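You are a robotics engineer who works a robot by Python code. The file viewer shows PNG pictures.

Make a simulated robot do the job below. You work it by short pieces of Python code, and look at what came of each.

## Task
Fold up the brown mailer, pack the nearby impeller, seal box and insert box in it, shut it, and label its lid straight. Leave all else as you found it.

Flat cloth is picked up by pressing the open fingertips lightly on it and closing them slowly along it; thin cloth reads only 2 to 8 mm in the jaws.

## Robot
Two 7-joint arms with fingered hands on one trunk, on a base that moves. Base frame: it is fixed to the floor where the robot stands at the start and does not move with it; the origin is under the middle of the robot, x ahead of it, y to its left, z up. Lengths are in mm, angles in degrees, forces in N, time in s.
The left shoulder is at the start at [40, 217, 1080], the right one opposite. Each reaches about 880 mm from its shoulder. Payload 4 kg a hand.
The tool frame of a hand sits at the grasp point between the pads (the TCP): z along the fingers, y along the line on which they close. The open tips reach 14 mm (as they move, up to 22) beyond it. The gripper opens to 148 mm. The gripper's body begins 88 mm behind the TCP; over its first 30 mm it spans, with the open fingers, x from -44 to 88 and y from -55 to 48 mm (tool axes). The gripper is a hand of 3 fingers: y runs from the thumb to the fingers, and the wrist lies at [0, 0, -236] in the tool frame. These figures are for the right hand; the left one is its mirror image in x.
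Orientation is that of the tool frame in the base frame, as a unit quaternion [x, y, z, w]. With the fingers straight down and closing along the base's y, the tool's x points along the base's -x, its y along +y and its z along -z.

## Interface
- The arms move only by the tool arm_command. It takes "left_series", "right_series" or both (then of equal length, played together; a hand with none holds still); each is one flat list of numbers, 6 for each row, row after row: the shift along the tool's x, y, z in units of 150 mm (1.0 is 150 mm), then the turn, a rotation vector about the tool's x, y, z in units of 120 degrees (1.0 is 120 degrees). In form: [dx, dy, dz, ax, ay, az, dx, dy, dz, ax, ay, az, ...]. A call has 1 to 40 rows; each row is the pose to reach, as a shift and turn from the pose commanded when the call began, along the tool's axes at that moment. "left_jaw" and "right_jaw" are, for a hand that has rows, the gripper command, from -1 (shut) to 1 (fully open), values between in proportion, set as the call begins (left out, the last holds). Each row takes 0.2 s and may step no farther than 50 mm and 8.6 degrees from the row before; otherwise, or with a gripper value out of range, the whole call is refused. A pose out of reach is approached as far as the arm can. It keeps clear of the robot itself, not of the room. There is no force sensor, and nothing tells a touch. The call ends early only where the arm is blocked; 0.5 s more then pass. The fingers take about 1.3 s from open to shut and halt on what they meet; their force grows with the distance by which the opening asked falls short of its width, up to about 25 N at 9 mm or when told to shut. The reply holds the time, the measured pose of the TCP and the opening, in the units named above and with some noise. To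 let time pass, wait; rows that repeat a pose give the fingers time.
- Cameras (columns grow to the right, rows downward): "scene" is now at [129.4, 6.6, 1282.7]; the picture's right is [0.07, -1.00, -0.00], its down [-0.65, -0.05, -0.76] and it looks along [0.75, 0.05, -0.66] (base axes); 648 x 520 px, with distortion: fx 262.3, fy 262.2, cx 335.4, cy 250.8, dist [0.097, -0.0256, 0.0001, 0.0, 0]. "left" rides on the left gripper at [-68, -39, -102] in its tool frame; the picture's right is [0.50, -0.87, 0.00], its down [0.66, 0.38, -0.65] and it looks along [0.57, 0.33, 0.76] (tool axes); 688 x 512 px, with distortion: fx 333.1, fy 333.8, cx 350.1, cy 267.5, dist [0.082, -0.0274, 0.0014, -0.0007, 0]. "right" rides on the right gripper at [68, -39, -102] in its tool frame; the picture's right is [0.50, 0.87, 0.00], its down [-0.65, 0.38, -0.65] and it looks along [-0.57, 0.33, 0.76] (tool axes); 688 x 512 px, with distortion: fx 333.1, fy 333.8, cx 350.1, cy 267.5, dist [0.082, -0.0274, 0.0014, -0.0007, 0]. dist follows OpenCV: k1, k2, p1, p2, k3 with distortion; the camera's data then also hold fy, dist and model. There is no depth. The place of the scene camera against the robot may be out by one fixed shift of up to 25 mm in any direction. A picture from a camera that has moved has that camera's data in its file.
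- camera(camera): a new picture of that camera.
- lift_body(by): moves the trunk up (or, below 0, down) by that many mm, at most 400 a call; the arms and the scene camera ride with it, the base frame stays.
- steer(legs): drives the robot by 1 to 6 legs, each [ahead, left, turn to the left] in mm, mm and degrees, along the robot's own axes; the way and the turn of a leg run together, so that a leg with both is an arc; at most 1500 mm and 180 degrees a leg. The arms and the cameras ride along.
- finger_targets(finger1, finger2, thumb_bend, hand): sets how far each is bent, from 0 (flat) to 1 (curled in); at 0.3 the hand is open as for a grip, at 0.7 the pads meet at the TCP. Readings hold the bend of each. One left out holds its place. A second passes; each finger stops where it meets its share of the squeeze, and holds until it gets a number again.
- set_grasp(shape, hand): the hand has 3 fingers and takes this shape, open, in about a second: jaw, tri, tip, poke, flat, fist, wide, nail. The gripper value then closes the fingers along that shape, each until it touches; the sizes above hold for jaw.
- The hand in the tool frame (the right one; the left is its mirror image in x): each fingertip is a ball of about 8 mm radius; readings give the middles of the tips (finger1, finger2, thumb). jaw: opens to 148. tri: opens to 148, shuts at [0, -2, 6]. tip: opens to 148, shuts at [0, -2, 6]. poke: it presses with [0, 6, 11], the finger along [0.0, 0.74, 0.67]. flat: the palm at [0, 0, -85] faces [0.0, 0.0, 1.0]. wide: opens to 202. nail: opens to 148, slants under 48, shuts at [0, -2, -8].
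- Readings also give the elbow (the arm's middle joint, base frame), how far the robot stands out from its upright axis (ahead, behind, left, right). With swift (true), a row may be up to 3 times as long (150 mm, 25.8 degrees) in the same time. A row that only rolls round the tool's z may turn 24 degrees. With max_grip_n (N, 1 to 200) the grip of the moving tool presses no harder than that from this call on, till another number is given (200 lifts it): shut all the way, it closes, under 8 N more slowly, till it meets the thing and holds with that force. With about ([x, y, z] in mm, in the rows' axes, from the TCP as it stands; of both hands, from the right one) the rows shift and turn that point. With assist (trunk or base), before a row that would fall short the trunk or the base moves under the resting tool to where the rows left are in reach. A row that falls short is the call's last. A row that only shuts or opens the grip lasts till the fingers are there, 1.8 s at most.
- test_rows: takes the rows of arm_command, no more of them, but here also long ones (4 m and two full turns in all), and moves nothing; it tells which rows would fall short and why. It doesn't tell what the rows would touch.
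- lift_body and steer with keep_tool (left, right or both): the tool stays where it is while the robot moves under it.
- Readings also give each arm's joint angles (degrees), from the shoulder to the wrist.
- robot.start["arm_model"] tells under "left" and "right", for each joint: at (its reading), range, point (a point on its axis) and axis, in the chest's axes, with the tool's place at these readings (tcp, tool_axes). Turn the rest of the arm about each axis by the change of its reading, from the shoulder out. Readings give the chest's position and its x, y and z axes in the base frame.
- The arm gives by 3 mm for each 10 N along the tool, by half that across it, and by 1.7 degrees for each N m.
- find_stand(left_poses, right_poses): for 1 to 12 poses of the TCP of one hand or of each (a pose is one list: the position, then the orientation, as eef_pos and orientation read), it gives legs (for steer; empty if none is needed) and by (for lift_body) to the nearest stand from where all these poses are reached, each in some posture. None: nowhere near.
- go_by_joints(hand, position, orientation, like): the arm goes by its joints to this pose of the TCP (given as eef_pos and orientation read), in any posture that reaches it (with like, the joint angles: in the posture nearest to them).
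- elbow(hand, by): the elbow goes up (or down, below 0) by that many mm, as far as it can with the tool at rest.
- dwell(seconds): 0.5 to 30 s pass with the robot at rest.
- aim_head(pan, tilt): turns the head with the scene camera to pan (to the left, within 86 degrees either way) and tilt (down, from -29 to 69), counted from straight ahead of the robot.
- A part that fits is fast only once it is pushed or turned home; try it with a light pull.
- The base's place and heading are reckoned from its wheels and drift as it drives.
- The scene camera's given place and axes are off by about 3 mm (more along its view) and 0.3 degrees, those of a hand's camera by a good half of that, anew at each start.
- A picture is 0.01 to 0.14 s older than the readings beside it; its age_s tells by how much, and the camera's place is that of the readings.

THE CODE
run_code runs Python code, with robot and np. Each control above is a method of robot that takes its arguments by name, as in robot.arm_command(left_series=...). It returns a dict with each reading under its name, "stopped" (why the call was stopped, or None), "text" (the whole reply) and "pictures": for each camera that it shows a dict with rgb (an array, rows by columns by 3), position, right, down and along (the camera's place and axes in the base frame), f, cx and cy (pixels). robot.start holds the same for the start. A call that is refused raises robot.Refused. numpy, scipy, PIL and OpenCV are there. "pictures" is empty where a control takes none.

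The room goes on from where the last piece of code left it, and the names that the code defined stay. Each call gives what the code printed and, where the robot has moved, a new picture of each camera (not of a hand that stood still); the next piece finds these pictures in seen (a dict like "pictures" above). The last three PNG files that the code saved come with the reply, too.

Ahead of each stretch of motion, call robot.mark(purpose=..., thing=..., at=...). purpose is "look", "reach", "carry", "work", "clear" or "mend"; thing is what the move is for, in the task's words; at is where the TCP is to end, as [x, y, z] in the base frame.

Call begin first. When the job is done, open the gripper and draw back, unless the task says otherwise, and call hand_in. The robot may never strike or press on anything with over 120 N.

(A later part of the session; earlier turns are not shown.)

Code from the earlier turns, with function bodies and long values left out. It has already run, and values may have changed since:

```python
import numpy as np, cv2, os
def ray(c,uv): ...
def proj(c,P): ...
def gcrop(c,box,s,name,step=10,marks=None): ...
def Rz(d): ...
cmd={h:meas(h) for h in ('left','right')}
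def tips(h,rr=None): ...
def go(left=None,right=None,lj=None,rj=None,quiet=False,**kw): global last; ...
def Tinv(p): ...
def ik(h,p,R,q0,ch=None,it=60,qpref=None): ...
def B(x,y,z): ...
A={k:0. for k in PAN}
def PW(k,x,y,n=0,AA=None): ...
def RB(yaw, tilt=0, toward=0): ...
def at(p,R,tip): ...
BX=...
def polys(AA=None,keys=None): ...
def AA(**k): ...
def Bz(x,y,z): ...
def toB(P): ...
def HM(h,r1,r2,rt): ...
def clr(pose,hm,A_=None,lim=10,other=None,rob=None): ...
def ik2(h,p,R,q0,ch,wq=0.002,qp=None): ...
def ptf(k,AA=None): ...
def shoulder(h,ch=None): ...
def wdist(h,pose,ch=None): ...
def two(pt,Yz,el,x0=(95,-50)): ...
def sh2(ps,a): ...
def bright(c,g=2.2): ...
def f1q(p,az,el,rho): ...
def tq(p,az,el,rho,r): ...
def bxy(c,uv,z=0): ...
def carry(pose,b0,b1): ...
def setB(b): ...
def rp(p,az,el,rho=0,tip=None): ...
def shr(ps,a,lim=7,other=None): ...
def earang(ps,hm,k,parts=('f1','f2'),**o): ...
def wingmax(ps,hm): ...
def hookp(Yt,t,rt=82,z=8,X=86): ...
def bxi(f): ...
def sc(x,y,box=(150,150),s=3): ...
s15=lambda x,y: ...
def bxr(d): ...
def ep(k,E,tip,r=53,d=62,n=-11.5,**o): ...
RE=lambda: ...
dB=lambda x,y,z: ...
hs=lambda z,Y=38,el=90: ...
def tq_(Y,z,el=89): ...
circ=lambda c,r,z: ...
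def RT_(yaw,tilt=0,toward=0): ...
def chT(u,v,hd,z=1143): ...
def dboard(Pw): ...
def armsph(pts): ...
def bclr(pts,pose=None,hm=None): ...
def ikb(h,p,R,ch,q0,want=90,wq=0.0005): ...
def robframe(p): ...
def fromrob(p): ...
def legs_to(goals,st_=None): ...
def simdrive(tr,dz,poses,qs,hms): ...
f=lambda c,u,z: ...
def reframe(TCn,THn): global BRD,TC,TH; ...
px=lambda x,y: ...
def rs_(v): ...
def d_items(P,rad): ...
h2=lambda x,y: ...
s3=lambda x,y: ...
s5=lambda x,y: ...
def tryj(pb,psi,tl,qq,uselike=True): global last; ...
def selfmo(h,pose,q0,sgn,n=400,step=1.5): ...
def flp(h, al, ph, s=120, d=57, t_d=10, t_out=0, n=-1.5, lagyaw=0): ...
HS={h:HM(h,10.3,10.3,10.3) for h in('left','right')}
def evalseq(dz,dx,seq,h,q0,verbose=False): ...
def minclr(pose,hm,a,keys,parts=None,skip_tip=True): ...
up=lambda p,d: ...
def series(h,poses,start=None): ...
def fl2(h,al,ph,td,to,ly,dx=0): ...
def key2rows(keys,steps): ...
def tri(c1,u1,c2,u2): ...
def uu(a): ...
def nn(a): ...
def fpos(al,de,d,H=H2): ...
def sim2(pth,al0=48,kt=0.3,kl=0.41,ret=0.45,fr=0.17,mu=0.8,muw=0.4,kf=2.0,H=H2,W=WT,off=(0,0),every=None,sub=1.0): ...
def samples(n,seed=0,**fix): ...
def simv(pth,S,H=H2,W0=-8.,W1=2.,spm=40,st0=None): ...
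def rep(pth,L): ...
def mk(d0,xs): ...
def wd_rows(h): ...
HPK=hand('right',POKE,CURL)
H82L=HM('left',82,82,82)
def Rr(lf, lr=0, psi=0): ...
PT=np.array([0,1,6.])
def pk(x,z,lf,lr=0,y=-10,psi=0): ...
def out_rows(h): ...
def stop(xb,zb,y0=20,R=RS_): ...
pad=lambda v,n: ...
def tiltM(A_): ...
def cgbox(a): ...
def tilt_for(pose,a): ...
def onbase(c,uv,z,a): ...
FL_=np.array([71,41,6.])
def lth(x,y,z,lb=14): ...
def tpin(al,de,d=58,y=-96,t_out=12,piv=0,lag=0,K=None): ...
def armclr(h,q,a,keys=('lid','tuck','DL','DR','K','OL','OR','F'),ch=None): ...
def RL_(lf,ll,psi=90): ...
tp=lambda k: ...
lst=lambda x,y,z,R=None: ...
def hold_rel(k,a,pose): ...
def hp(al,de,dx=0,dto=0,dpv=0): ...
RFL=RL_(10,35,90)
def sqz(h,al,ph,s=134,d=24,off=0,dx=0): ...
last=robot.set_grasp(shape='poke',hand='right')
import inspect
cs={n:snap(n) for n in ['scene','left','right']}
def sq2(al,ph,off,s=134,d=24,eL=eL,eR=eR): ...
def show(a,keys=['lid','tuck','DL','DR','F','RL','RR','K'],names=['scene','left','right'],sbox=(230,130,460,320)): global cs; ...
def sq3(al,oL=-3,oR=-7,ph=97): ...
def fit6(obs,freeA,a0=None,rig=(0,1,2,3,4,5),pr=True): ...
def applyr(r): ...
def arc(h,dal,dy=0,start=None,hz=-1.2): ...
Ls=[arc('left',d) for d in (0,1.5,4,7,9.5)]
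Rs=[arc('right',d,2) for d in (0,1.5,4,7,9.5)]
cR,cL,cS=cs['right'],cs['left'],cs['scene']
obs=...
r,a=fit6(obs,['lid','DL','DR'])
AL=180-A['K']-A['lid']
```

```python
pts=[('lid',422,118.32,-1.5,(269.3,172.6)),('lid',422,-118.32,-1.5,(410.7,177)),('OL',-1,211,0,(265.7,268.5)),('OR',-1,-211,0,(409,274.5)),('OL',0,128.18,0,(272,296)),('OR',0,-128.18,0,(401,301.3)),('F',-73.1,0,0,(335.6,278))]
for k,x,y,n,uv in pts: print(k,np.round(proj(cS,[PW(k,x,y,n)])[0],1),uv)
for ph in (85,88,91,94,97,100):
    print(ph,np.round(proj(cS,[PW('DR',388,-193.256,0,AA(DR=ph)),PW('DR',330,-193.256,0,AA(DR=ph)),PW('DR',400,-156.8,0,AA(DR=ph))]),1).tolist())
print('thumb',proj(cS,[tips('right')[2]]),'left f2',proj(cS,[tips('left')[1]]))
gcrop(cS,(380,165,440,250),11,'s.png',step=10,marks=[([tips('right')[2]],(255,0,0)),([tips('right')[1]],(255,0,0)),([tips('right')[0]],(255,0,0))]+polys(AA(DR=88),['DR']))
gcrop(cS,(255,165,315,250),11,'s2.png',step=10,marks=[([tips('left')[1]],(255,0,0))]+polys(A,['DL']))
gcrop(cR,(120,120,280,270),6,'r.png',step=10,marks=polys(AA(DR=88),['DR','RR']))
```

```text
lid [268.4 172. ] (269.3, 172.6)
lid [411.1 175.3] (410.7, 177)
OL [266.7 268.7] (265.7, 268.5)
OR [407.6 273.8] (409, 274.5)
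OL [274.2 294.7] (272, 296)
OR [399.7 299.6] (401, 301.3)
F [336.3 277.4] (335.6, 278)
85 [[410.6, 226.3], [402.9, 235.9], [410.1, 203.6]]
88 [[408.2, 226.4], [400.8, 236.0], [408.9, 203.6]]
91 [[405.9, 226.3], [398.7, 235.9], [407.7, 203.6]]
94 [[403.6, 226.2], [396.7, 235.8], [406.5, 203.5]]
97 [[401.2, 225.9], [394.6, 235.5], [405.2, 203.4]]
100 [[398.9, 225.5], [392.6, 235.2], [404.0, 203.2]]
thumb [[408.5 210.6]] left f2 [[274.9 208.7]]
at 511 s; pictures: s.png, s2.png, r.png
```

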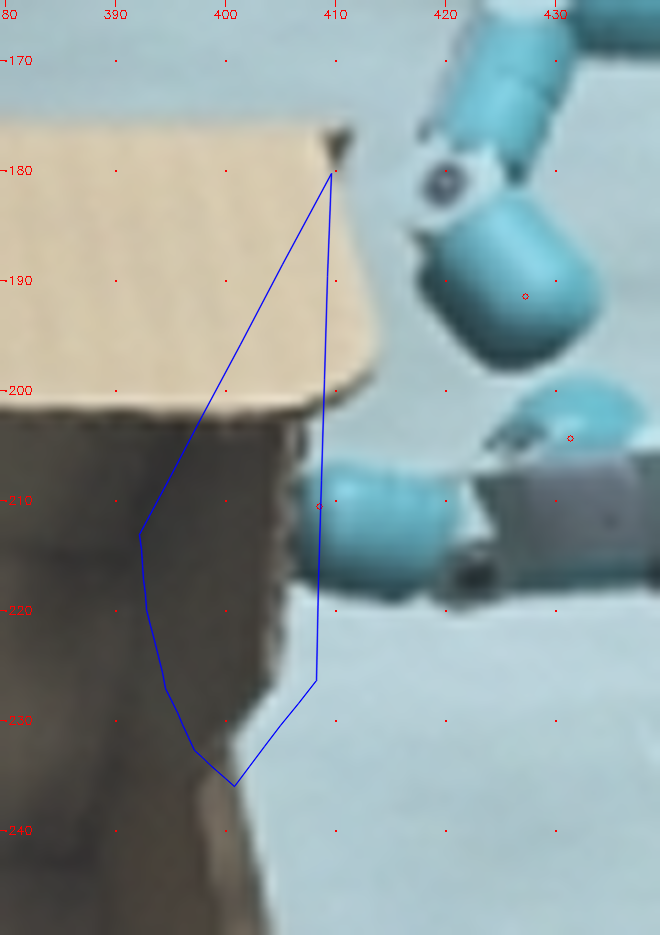

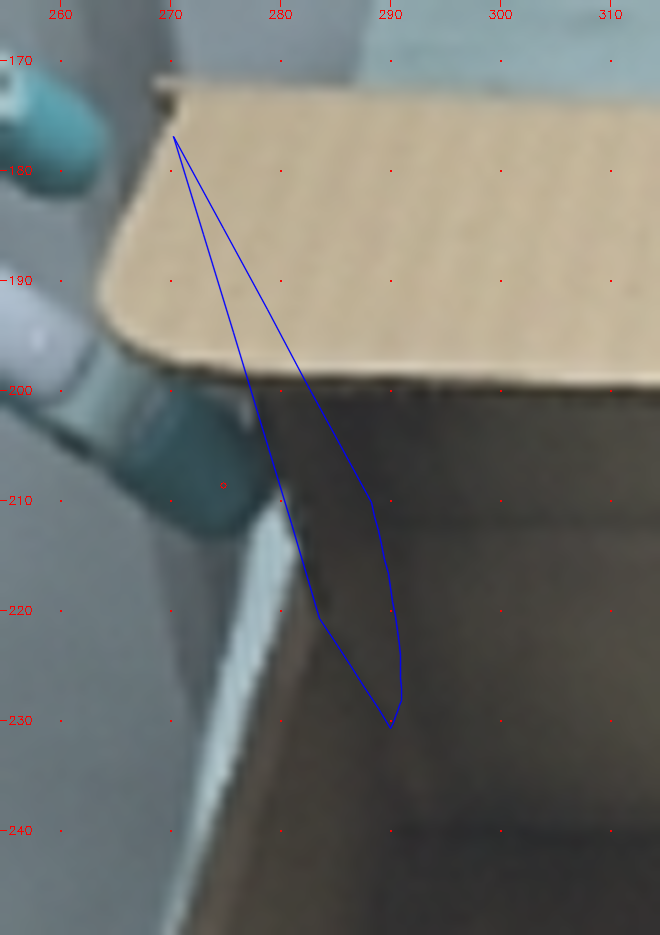

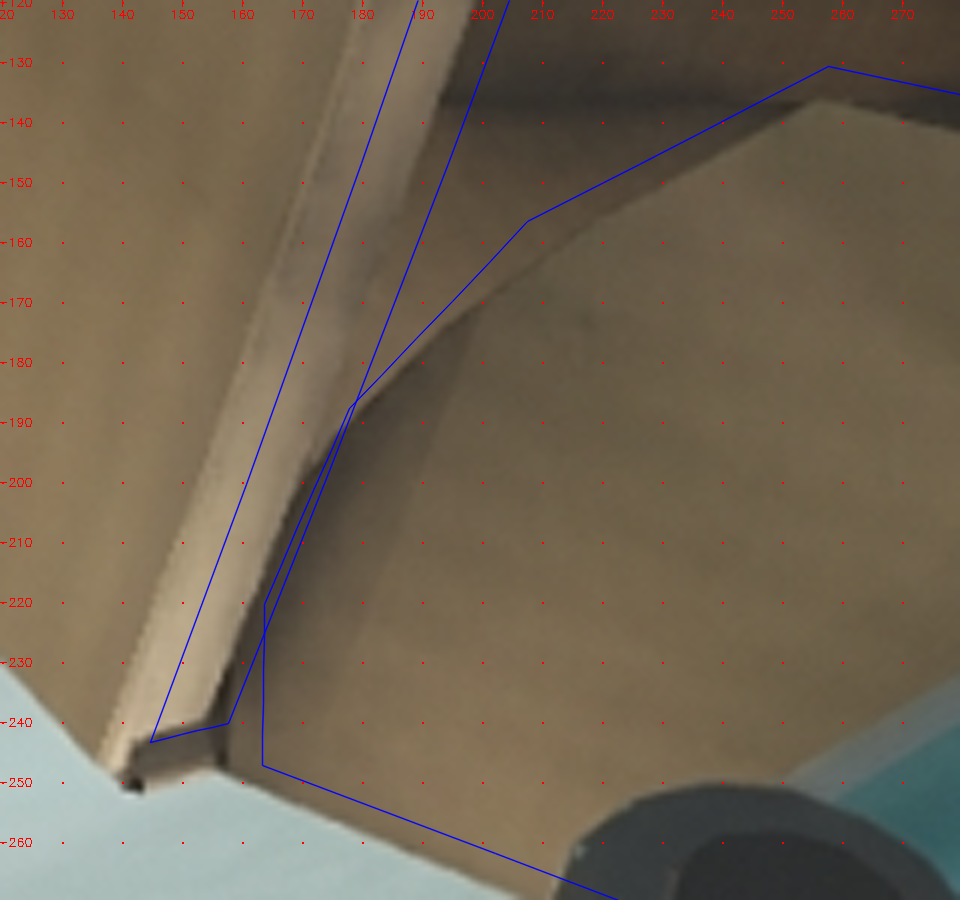

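```python
A['DR']=95
ds=(0,2.5,5.5,8.5,11.5)
Ls=[arc('left',d,10) for d in ds]; Rs=[arc('right',d,0) for d in ds]
Ls=[arc('left',0,7)]+Ls; Rs=[Rs[0]]+Rs
for p,q in zip(Ls[-1:],Rs[-1:]):
    a=AA(lid=A['lid']+11.5,DL=95,DR=95); print(clr(p,H82L,a,lim=8),'|',clr(q,HPK,a,lim=8)); print(clr(p,H82L,A,lim=8),'|',clr(q,HPK,A,lim=8))
robot.mark(purpose='work',thing='mailer lid',at=[float(x) for x in Ls[-1][0]])
go(left=Ls,right=Rs)
print('left tips box',np.round([toB(t) for t in tips('left')],1)); print('right tips box',np.round([toB(t) for t in tips('right')],1))
a=AA(lid=A['lid']+11.5,DL=96,DR=94,tuck=55); show(a)
```

```text
f212-DL 1 | thumb12-DR -3
 | thumb12-DR -1
left pos [583.3 556.7 919.2] err [-0.1 -1.1 -1.3] rot err 0.6 w 147.8 q [ 82.7  50.9 -70.3  96.1 -98.8  87.4  13.2] elb [ 372.7  886.6 1041. ]
    tips [[558.7, 614.4, 867.0], [528.3, 502.7, 947.9], [663.3, 541.6, 929.1]] bend [0.3, 0.3, 0.3]
right pos [490.2 252.8 950.2] err [-2.5  0.9 -2. ] rot err 0.3 w 0.0 q [ 105.4   57.6 -108.8  105.7  -47.2   51.5   96.2] elb [ 218.9  -94.8 1114.4]
    tips [[468.3, 233.0, 974.0], [500.4, 229.2, 977.7], [491.5, 258.0, 947.0]] bend [0.78, 0.78, 0.9]
clock 512.4 stopped None chest [26.9, 440.6, 1064.9]
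left tips box [[ 65.7 240.1  64. ]
 [ 53.8 124.9 144.9]
 [180.7 185.2 126.1]]
right tips box [[  38.5 -151.   171. ]
 [  70.8 -149.5  174.7]
 [  57.3 -122.6  144. ]]
at 512 s; pictures: scene, right, left, scene.png, left.png, right.png
```

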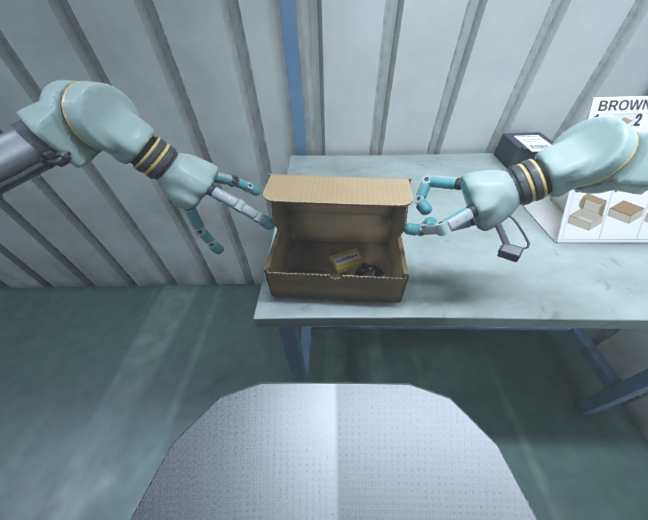

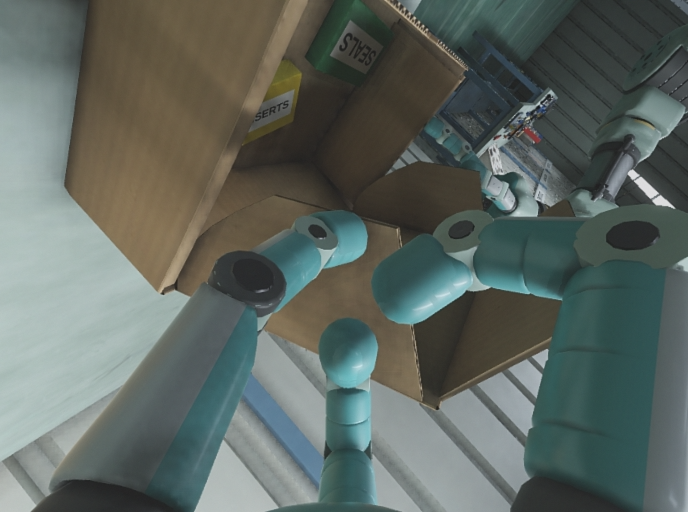

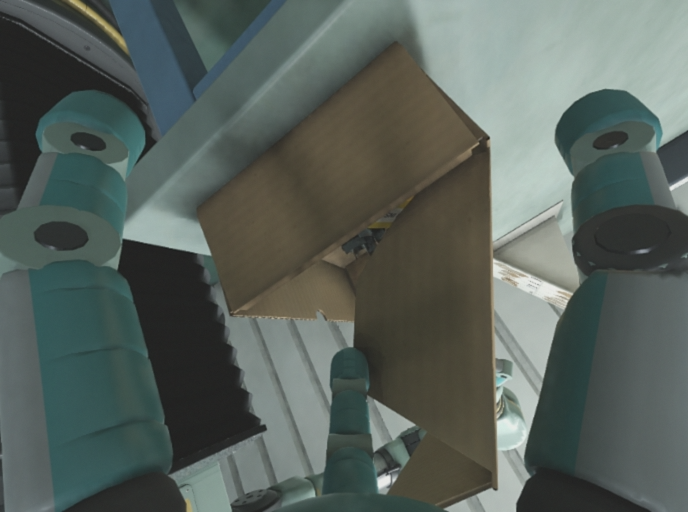

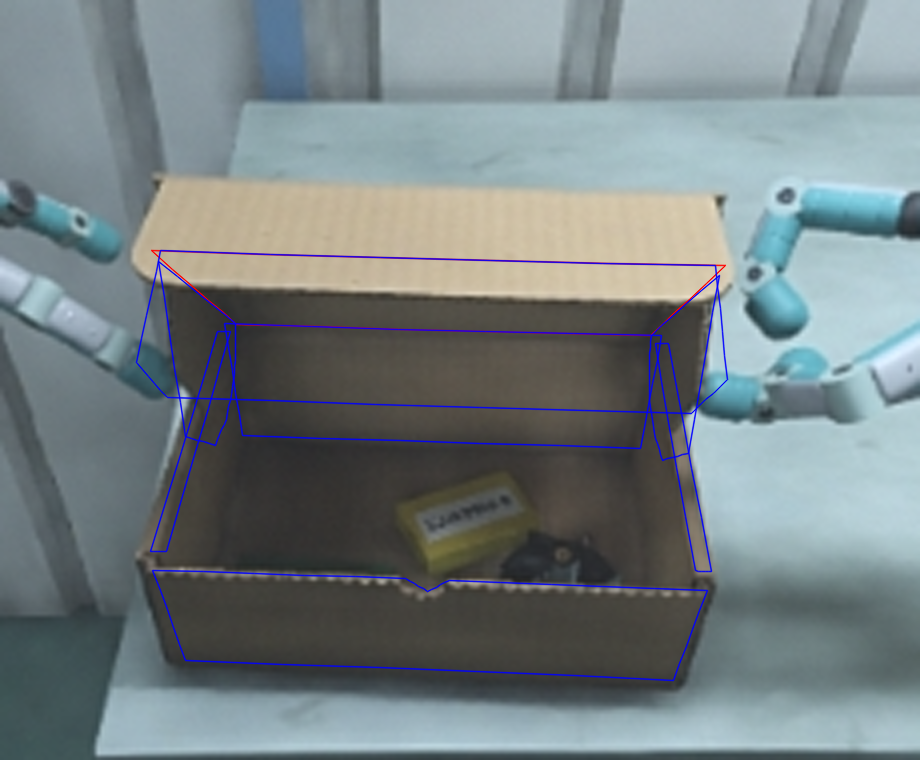

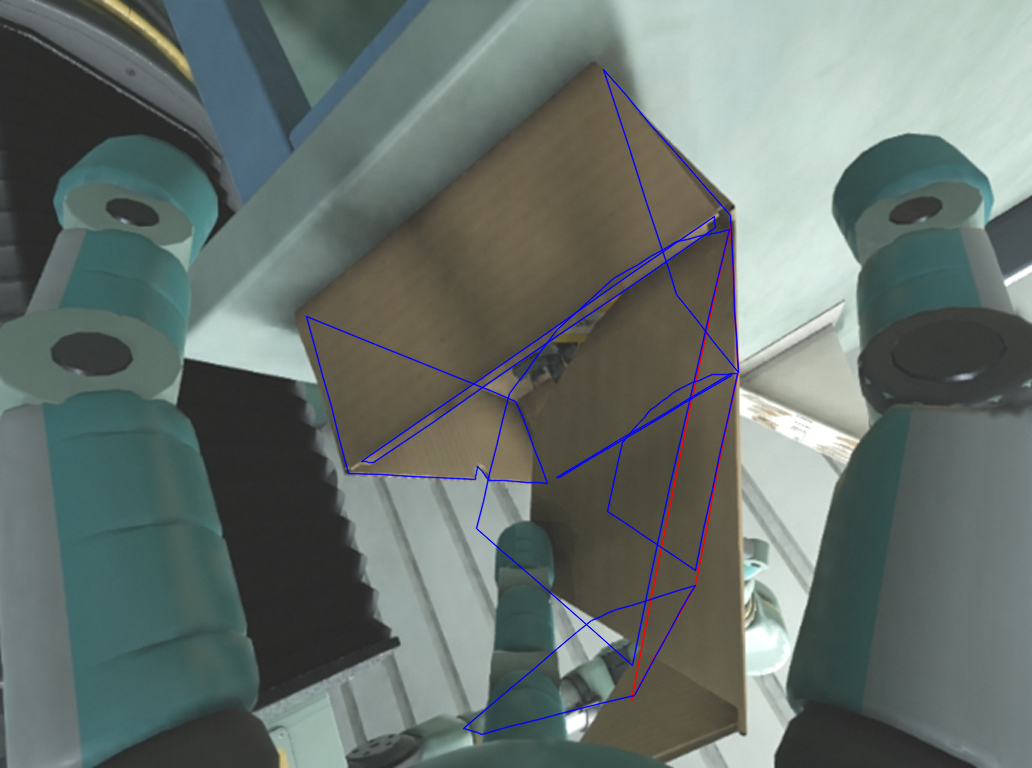

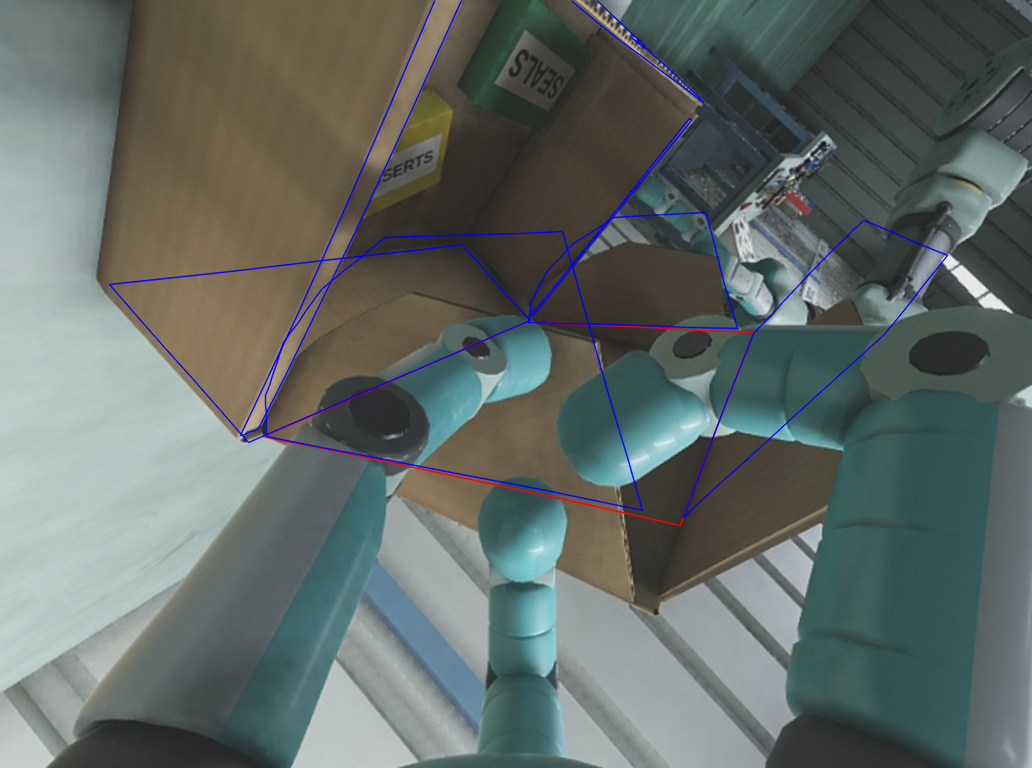

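```python
cR,cL,cS=cs['right'],cs['left'],cs['scene']
gcrop(cR,(40,0,480,420),2.3,'r.png',step=20)
gcrop(cL,(180,20,520,500),2.2,'l.png',step=20)
gcrop(cS,(250,160,440,310),5,'s.png',step=10)
for h in ('left','right'): print([ (j['range']) for j in robot.start['arm_model'][h]['joints']] if 'joints' in robot.start['arm_model'][h] else robot.start['arm_model'][h])
```

```text
{'at': [112.1, 21.62, -98.58, 72.88, -110.16, 117.77, -78.89], 'range': [[-66.0, 170.0], [-23.0, 147.0], [-147.0, 147.0], [2.0, 144.0], [-164.0, 164.0], [-164.0, 164.0], [-172.0, 172.0]], 'point': [[34.8, 147.2, 0.9], [34.8, 217.3, 0.8], [129.0, 257.7, 39.6], [360.6, 324.3, 130.0], [437.8, 274.6, 149.6], [556.6, 129.2, 169.5], [557.1, 129.1, 114.5]], 'axis': [[0.0, -1.0, 0.0007], [-0.3807, 0.0006, 0.9247], [-0.8597, -0.3687, -0.3536], [0.3256, 0.138, -0.9354], [-0.6293, 0.77, -0.1054], [0.1617, 0.8503, 0.5009], [-0.0088, 0.0009, 1.0]], 'slides': [False, False, False, False, False, False, False], 'tcp': [558.7, 128.9, -66.2], 'tool_axes': [[-1.0, -0.0008, -0.0088], [-0.0008, 1.0, -0.0009], [0.0088, -0.0009, -1.0]]}
{'at': [95.17, 4.58, 72.75, 114.99, 31.58, 129.35, -78.26], 'range': [[-66.0, 170.0], [-23.0, 147.0], [-147.0, 147.0], [2.0, 144.0], [-164.0, 164.0], [-164.0, 164.0], [-172.0, 172.0]], 'point': [[34.8, -145.7, 1.1], [34.8, -215.8, 1.1], [143.6, -224.5, 11.5], [394.1, -273.5, 44.4], [374.2, -361.5, 70.3], [277.2, -518.1, 112.2], [277.7, -518.1, 57.2]], 'axis': [[0.0, -1.0, 0.0007], [0.0948, -0.0007, -0.9955], [0.9923, -0.0797, 0.0946], [0.067, -0.2962, -0.9528], [-0.5134, -0.829, 0.2216], [0.1806, -0.8483, -0.4979], [0.0086, -0.0009, -1.0]], 'slides': [False, False, False, False, False, False, False], 'tcp': [279.2, -518.3, -123.5], 'tool_axes': [[-1.0, -0.0001, -0.0086], [-0.0001, 1.0, -0.0009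], [0.0086, -0.0009, -1.0]]}
at 512 s; pictures: r.png, l.png, s.png
```

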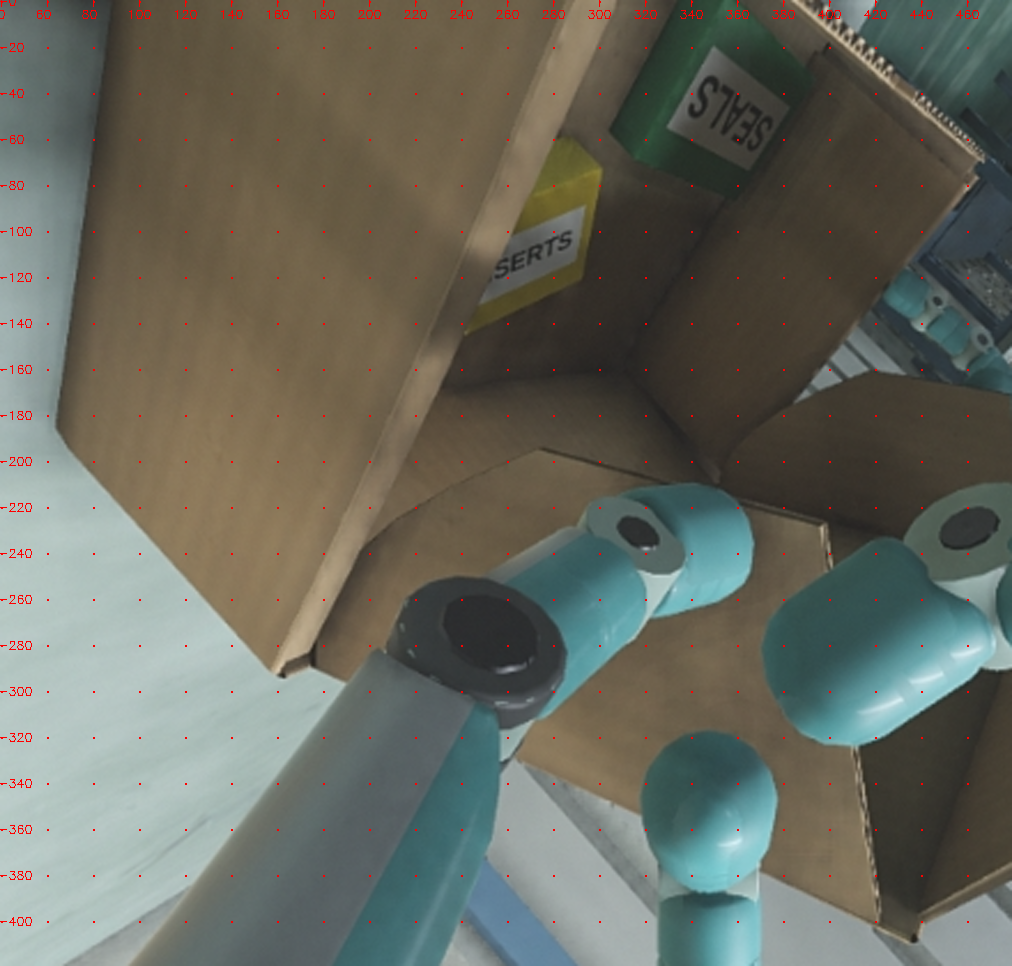

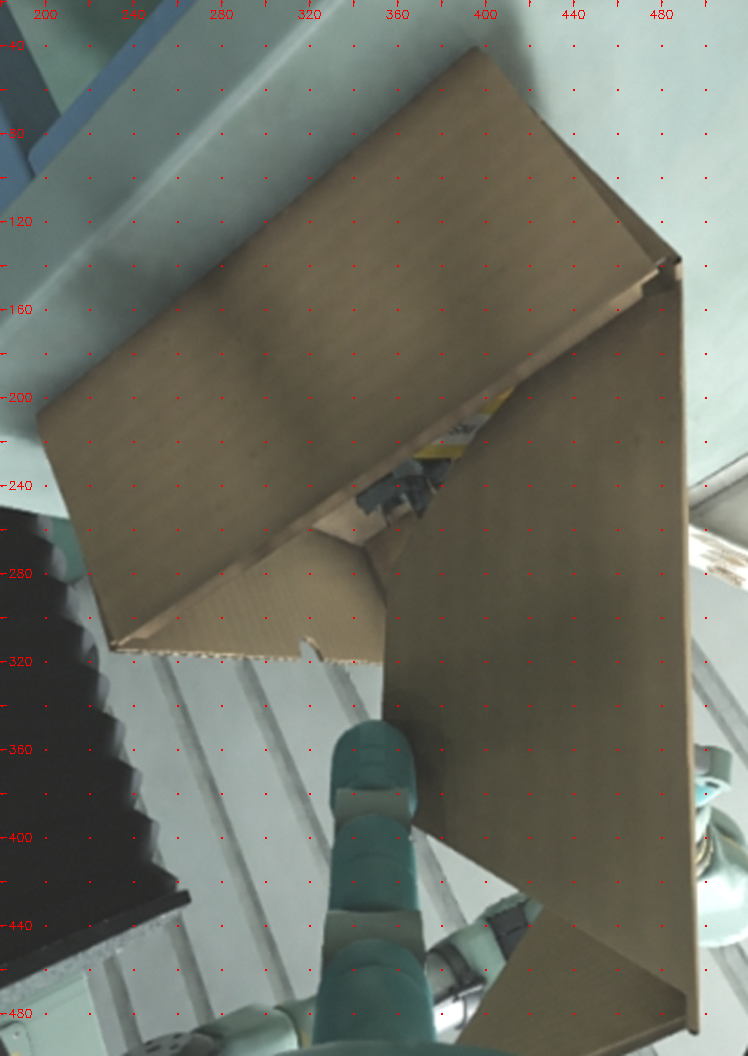

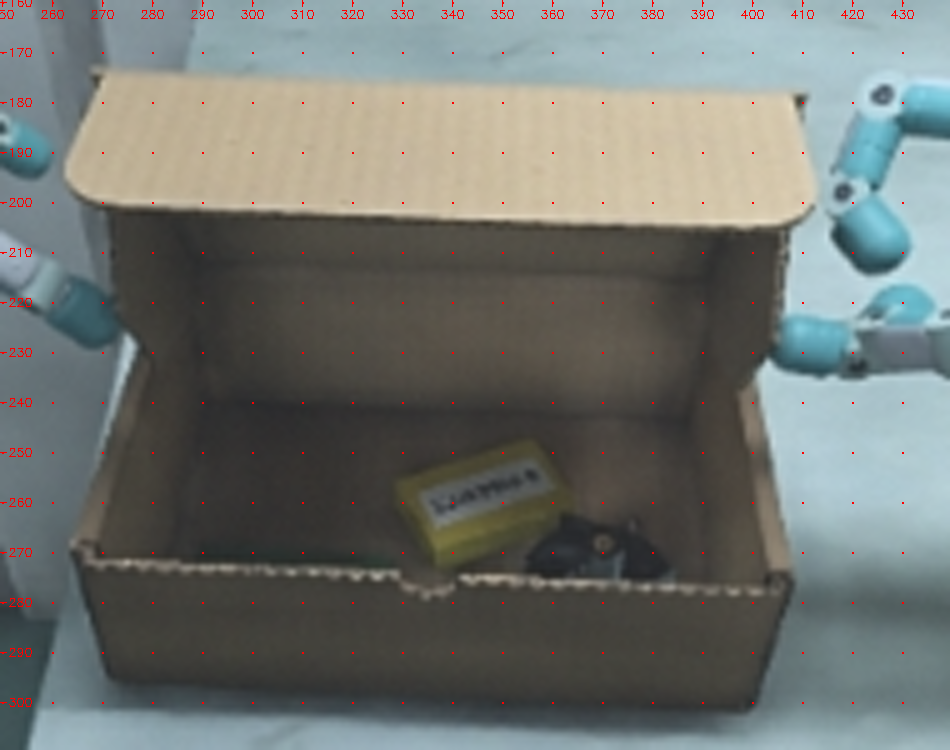

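```python
obs=[(cL,(196,208),'OL',0,128.18,-1.5),(cL,(396,40),'OL',171.5,128.18,-1.5),(cL,(229,312),'OL',-1,211,-1.5),(cL,(482,136),'OL',172.5,211,-1.5),
(cL,(488,151),'lid',256,118.32,-1.5),(cL,(495,489),'lid',422,118.32,0),(cL,(355,289),'DL',330,193.256,0),(cL,(319,309),'F',-73.1,0,0),
(cR,(63.5,186),'OR',171.5,-128.18,-1.5),(cR,(158,291),'OR',172.5,-211,-1.5),(cR,(175,289),'lid',256,-118.32,-1.5),(cR,(274,194),'DR',330,-193.256,0),(cR,(398,227),'DR',388,-193.256,0),(cR,(418,160),'DL',330,193.256,0),(cR,(437,407),'lid',422,-118.32,-1.5)]
r,a=fit6(obs,['lid','DL','DR'])
r2,a2=fit6(obs,['lid','DL','DR'],rig=(0,1,2,5))
gcrop(cR,(320,60,490,230),6,'r.png',step=10)
def onpanel(c,uv,k,a,n=0):
    o,d=ray(c,uv); P0=PW(k,0,0,n,a); ex=PW(k,1,0,n,a)-P0; ey=PW(k,0,1,n,a)-P0
    s=np.linalg.solve(np.c_[ex,ey,-d],o-P0); return s[:2],toB(o+d*s[2])
print(cS['position'],toB(cS['position']))
```

```text
shift/rot [-0.8  1.7 -0.8  0.3  0.3  0.1] {'lid': np.float64(34.1), 'DL': np.float64(98.6), 'DR': np.float64(88.9)} al 57.9 res [0.6 1.4 2.9 1.4 2.  1.9 1.9 2.3 0.5 0.9 0.2 0.5 0.7 2.5 1.8]
shift/rot [-0.7  0.9 -1.1  0.   0.   0.1] {'lid': np.float64(33.7), 'DL': np.float64(98.9), 'DR': np.float64(88.2)} al 58.3 res [0.3 1.3 3.1 1.9 1.9 2.2 1.9 2.6 1.1 0.7 0.7 0.1 0.2 2.2 2.5]
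[ 144.9  426.5 1253.6] [-312.1  -12.6  450.6]
at 512 s; pictures: r.png
```

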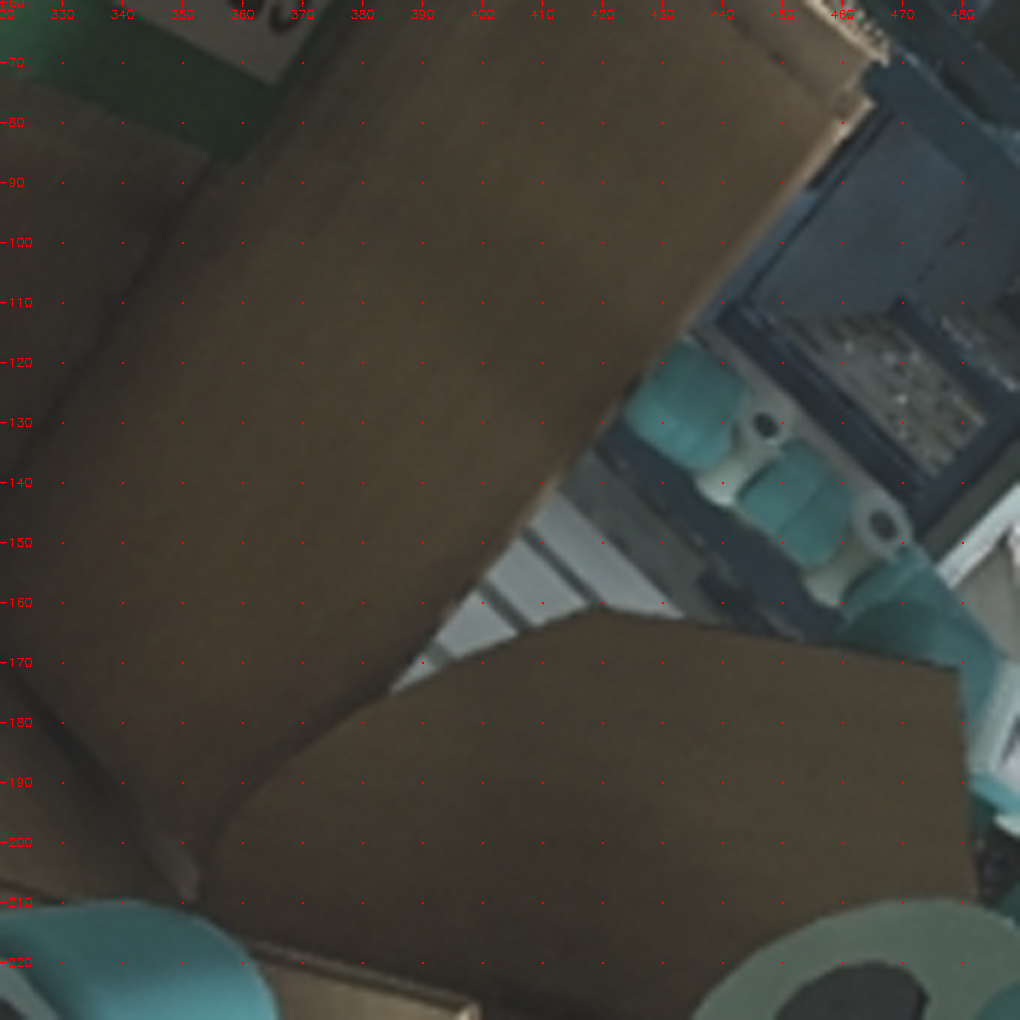

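```python
applyr(r2); A.update(lid=34.0,DL=97,DR=93,tuck=55); AL=180-A['K']-A['lid']; print(BX,AL)
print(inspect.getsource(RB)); 
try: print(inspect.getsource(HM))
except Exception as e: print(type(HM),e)
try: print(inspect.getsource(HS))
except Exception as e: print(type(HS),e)
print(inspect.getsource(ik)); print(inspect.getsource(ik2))
Hh=toB(PW('lid',256,0,0,A)); print(Hh)
for psi in (-90,90,0,-30):
    for lf,x,z in ((5,80,250),(5,66,185),(33,27,115),(0,5,95)):
        R=Rr(lf,0,psi); p=Bz(x,20,z)
        q,e,a_,pts=ik('right',p,R,np.array(last['right_joint angles'],float)+[0,0,0,0,0,0,0])
        print(psi,lf,'q',np.round(q),'e %.1f %.1f'%(e,a_),'wd',round(wdist('right',(p,R))),'elb',np.round(pts[3]))
```

```text
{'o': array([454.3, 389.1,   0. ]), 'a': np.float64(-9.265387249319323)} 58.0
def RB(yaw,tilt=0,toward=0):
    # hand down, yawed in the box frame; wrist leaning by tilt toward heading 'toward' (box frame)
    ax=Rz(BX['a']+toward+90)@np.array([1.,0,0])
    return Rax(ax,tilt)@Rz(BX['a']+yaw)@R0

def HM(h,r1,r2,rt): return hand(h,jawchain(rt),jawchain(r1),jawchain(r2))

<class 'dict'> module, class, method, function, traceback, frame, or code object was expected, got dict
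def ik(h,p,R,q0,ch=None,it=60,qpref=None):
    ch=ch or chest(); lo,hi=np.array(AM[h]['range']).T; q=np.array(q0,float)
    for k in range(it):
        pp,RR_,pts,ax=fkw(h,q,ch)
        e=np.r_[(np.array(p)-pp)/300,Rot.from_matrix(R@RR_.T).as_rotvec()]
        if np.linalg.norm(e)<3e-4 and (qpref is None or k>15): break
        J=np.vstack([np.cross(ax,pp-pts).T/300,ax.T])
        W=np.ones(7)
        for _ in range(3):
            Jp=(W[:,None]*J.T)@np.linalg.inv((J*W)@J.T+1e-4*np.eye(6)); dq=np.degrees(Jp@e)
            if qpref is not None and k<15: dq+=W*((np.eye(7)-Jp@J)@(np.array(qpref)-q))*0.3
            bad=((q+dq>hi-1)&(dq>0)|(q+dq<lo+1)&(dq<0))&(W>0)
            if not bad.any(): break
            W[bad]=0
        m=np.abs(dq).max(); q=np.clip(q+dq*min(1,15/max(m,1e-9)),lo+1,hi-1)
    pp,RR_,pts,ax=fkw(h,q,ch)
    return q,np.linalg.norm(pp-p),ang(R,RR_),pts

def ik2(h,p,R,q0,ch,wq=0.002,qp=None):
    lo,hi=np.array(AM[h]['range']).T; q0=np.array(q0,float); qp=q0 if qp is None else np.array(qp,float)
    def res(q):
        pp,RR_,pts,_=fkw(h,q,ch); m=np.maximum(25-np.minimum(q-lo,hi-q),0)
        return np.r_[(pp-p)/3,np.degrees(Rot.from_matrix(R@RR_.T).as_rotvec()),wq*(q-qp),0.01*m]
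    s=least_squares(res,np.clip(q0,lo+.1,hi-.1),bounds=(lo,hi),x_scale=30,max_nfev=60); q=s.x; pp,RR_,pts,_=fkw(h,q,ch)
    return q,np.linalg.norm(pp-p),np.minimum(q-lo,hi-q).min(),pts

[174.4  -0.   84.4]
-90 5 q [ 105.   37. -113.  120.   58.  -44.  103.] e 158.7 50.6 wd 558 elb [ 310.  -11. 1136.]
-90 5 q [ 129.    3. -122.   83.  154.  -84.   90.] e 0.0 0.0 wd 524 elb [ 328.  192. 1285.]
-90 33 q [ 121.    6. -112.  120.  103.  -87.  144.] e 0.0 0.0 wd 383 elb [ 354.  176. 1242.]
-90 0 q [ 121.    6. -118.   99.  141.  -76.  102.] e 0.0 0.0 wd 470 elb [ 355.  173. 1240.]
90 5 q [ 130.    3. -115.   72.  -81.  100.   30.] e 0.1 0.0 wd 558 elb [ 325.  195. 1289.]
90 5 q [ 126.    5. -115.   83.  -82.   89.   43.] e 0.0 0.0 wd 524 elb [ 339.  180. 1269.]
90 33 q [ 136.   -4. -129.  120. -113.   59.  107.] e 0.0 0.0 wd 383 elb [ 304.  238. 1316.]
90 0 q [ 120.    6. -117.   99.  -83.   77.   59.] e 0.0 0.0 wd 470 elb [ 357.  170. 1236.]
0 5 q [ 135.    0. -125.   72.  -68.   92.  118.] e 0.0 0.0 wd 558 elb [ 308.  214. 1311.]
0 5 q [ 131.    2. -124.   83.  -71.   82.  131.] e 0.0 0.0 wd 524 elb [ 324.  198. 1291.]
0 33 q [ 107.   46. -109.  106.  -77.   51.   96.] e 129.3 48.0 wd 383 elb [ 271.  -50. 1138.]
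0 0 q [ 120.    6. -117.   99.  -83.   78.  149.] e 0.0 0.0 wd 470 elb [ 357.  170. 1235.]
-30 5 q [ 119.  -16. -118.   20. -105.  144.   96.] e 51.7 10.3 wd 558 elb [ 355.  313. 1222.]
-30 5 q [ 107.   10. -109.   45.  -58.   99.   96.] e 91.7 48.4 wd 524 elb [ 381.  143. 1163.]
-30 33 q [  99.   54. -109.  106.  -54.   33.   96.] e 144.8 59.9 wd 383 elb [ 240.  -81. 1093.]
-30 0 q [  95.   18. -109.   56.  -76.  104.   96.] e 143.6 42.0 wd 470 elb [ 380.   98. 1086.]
at 512 s; pictures: none, as the robot has not moved
```

```python
Ls=[(cmd['left'][0]+dB(0,y,z),cmd['left'][1]) for y,z in ((4,0),(11,0),(24,2))]
Rs=[(cmd['right'][0]+dB(0,-y,z),cmd['right'][1]) for y,z in ((4,0),(11,0),(24,2))]
robot.mark(purpose='clear',thing='mailer dust flaps',at=[float(x) for x in Ls[-1][0]])
go(left=Ls,right=Rs)
a=AA(DL=89,DR=89); show(a)
```

```text
left pos [586.8 579.9 921.6] err [-0.5 -1.5 -0.9] rot err 0.6 w 147.9 q [ 83.1  53.1 -70.3  94.3 -97.6  89.    8.9] elb [ 362.1  898.8 1041.6]
    tips [[562.2, 637.6, 869.5], [531.9, 525.8, 950.2], [666.8, 565.0, 931.5]] bend [0.3, 0.29, 0.3]
right pos [484.6 229.4 952.6] err [-4.3  1.2 -1.6] rot err 0.3 w 0.0 q [ 107.4   60.  -110.8  104.3  -45.8   55.3   91.8] elb [ 205.6 -101.8 1119.1]
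    tips [[462.7, 209.6, 976.4], [494.8, 205.8, 980.1], [485.9, 234.6, 949.4]] bend [0.78, 0.78, 0.91]
clock 513.5 stopped None chest [28.5, 440.3, 1062.8]
at 513 s; pictures: scene, right, left, scene.png, left.png, right.png
```

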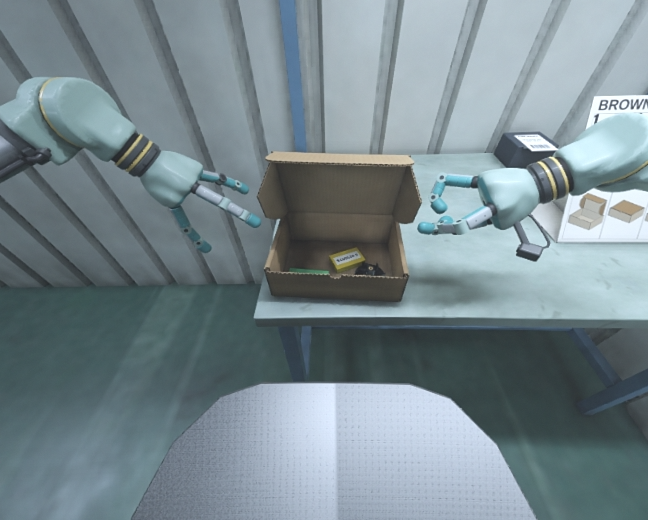

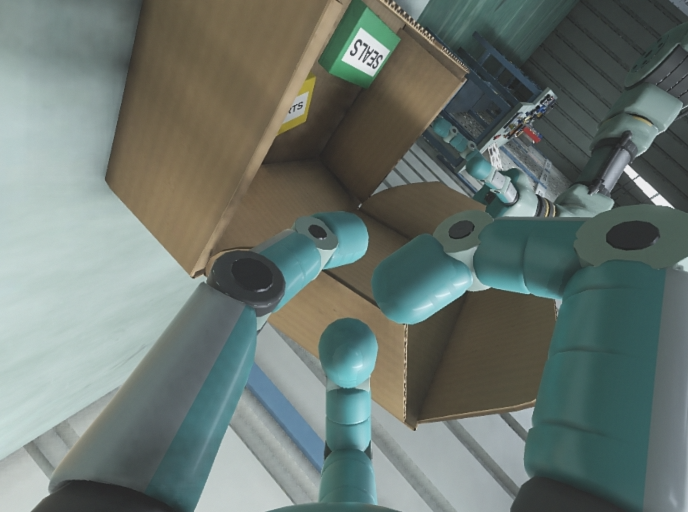

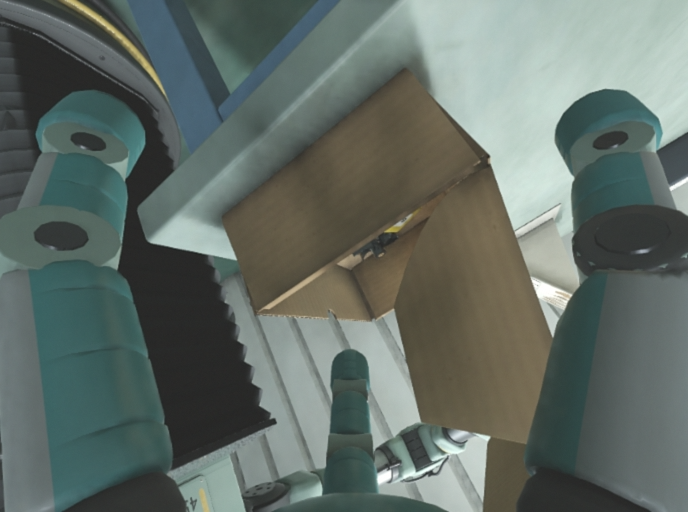

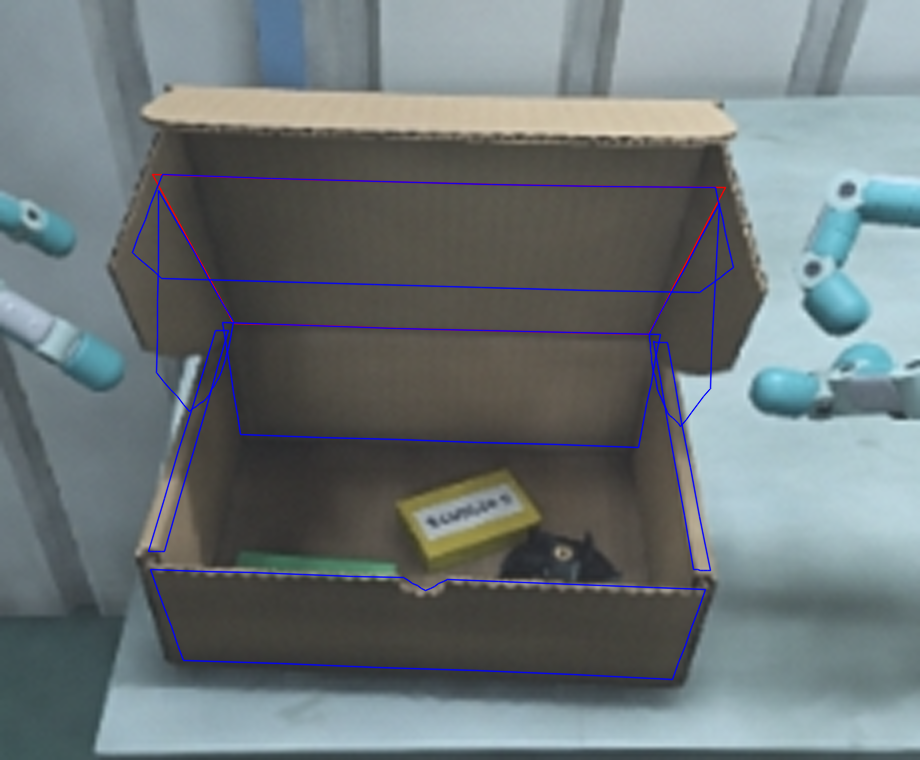

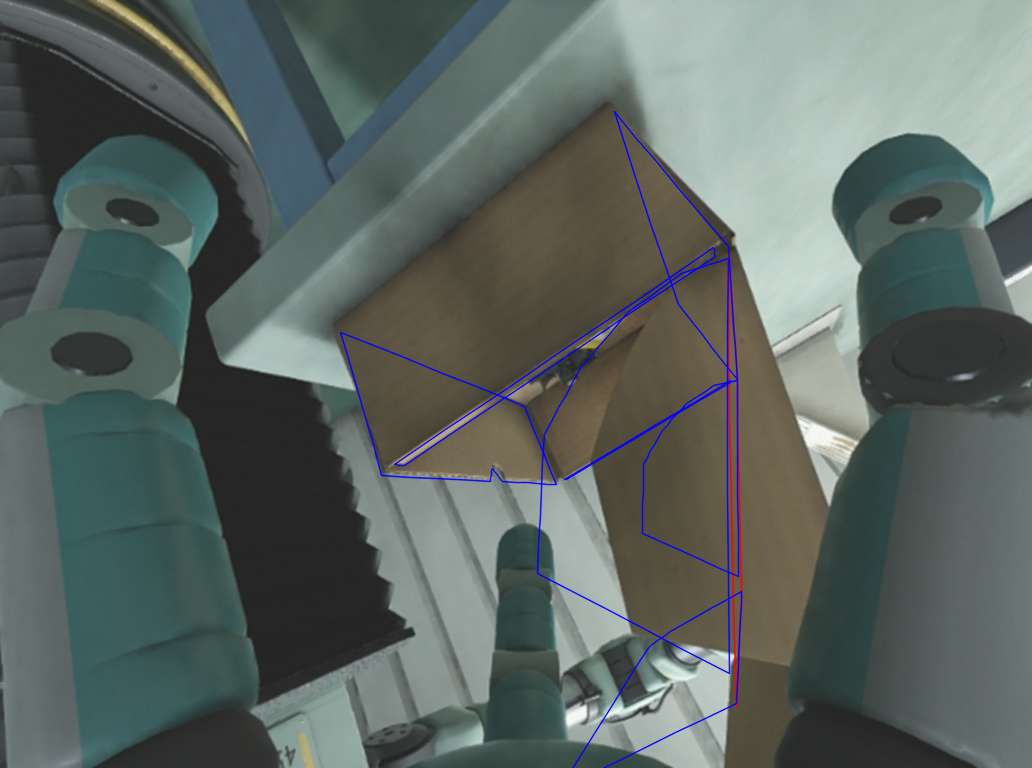

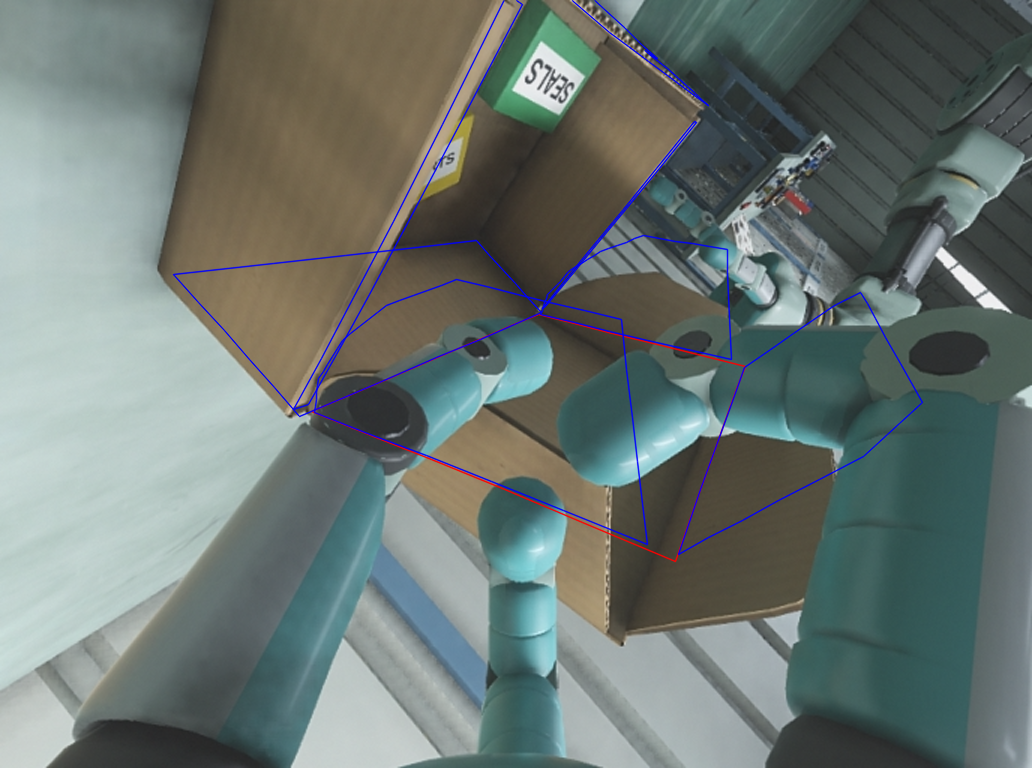

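```python
cR,cL,cS=cs['right'],cs['left'],cs['scene']
A.update(lid=18,DL=60,DR=60)
obs=[(cL,(396,307),'DL',330,193.256,0),(cL,(421,422),'DL',388,193.256,0),(cR,(416,429),'lid',422,-118.32,-1.5),(cR,(405,321),'DR',388,-193.256,0),(cR,(435,182),'DL',330,193.256,0),
(cS,(230+110/4,130+267/4),'DL',388,193.256,0),(cS,(230+143/4,130+349/4),'DL',330,193.256,0),(cS,(230+766/4,130+291/4),'DR',388,-193.256,0),(cS,(230+732/4,130+369/4),'DR',330,-193.256,0),(cS,(230+167/4,130+88/4),'lid',422,118.32,-1.5),(cS,(230+722/4,130+103/4),'lid',422,-118.32,-1.5),
(cS,(230+440/4,130+134/4),'tuck',502,0,0),(cR,(556,325),'tuck',485,111.4,0)]
r,a=fit6(obs[:3]+obs[4:12],['lid','DL','DR','tuck'],rig=(2,))
A.update(a); show(A)
```

```text
shift/rot [ 0.   0.  -4.9  0.   0.   0. ] {'lid': np.float64(17.4), 'DL': np.float64(73.1), 'DR': np.float64(72.1), 'tuck': np.float64(58.0)} al 74.6 res [4.3 2.4 3.2 5.5 1.3 0.8 2.1 1.3 0.1 3.4 3. ]
at 513 s; pictures: scene.png, left.png, right.png
```

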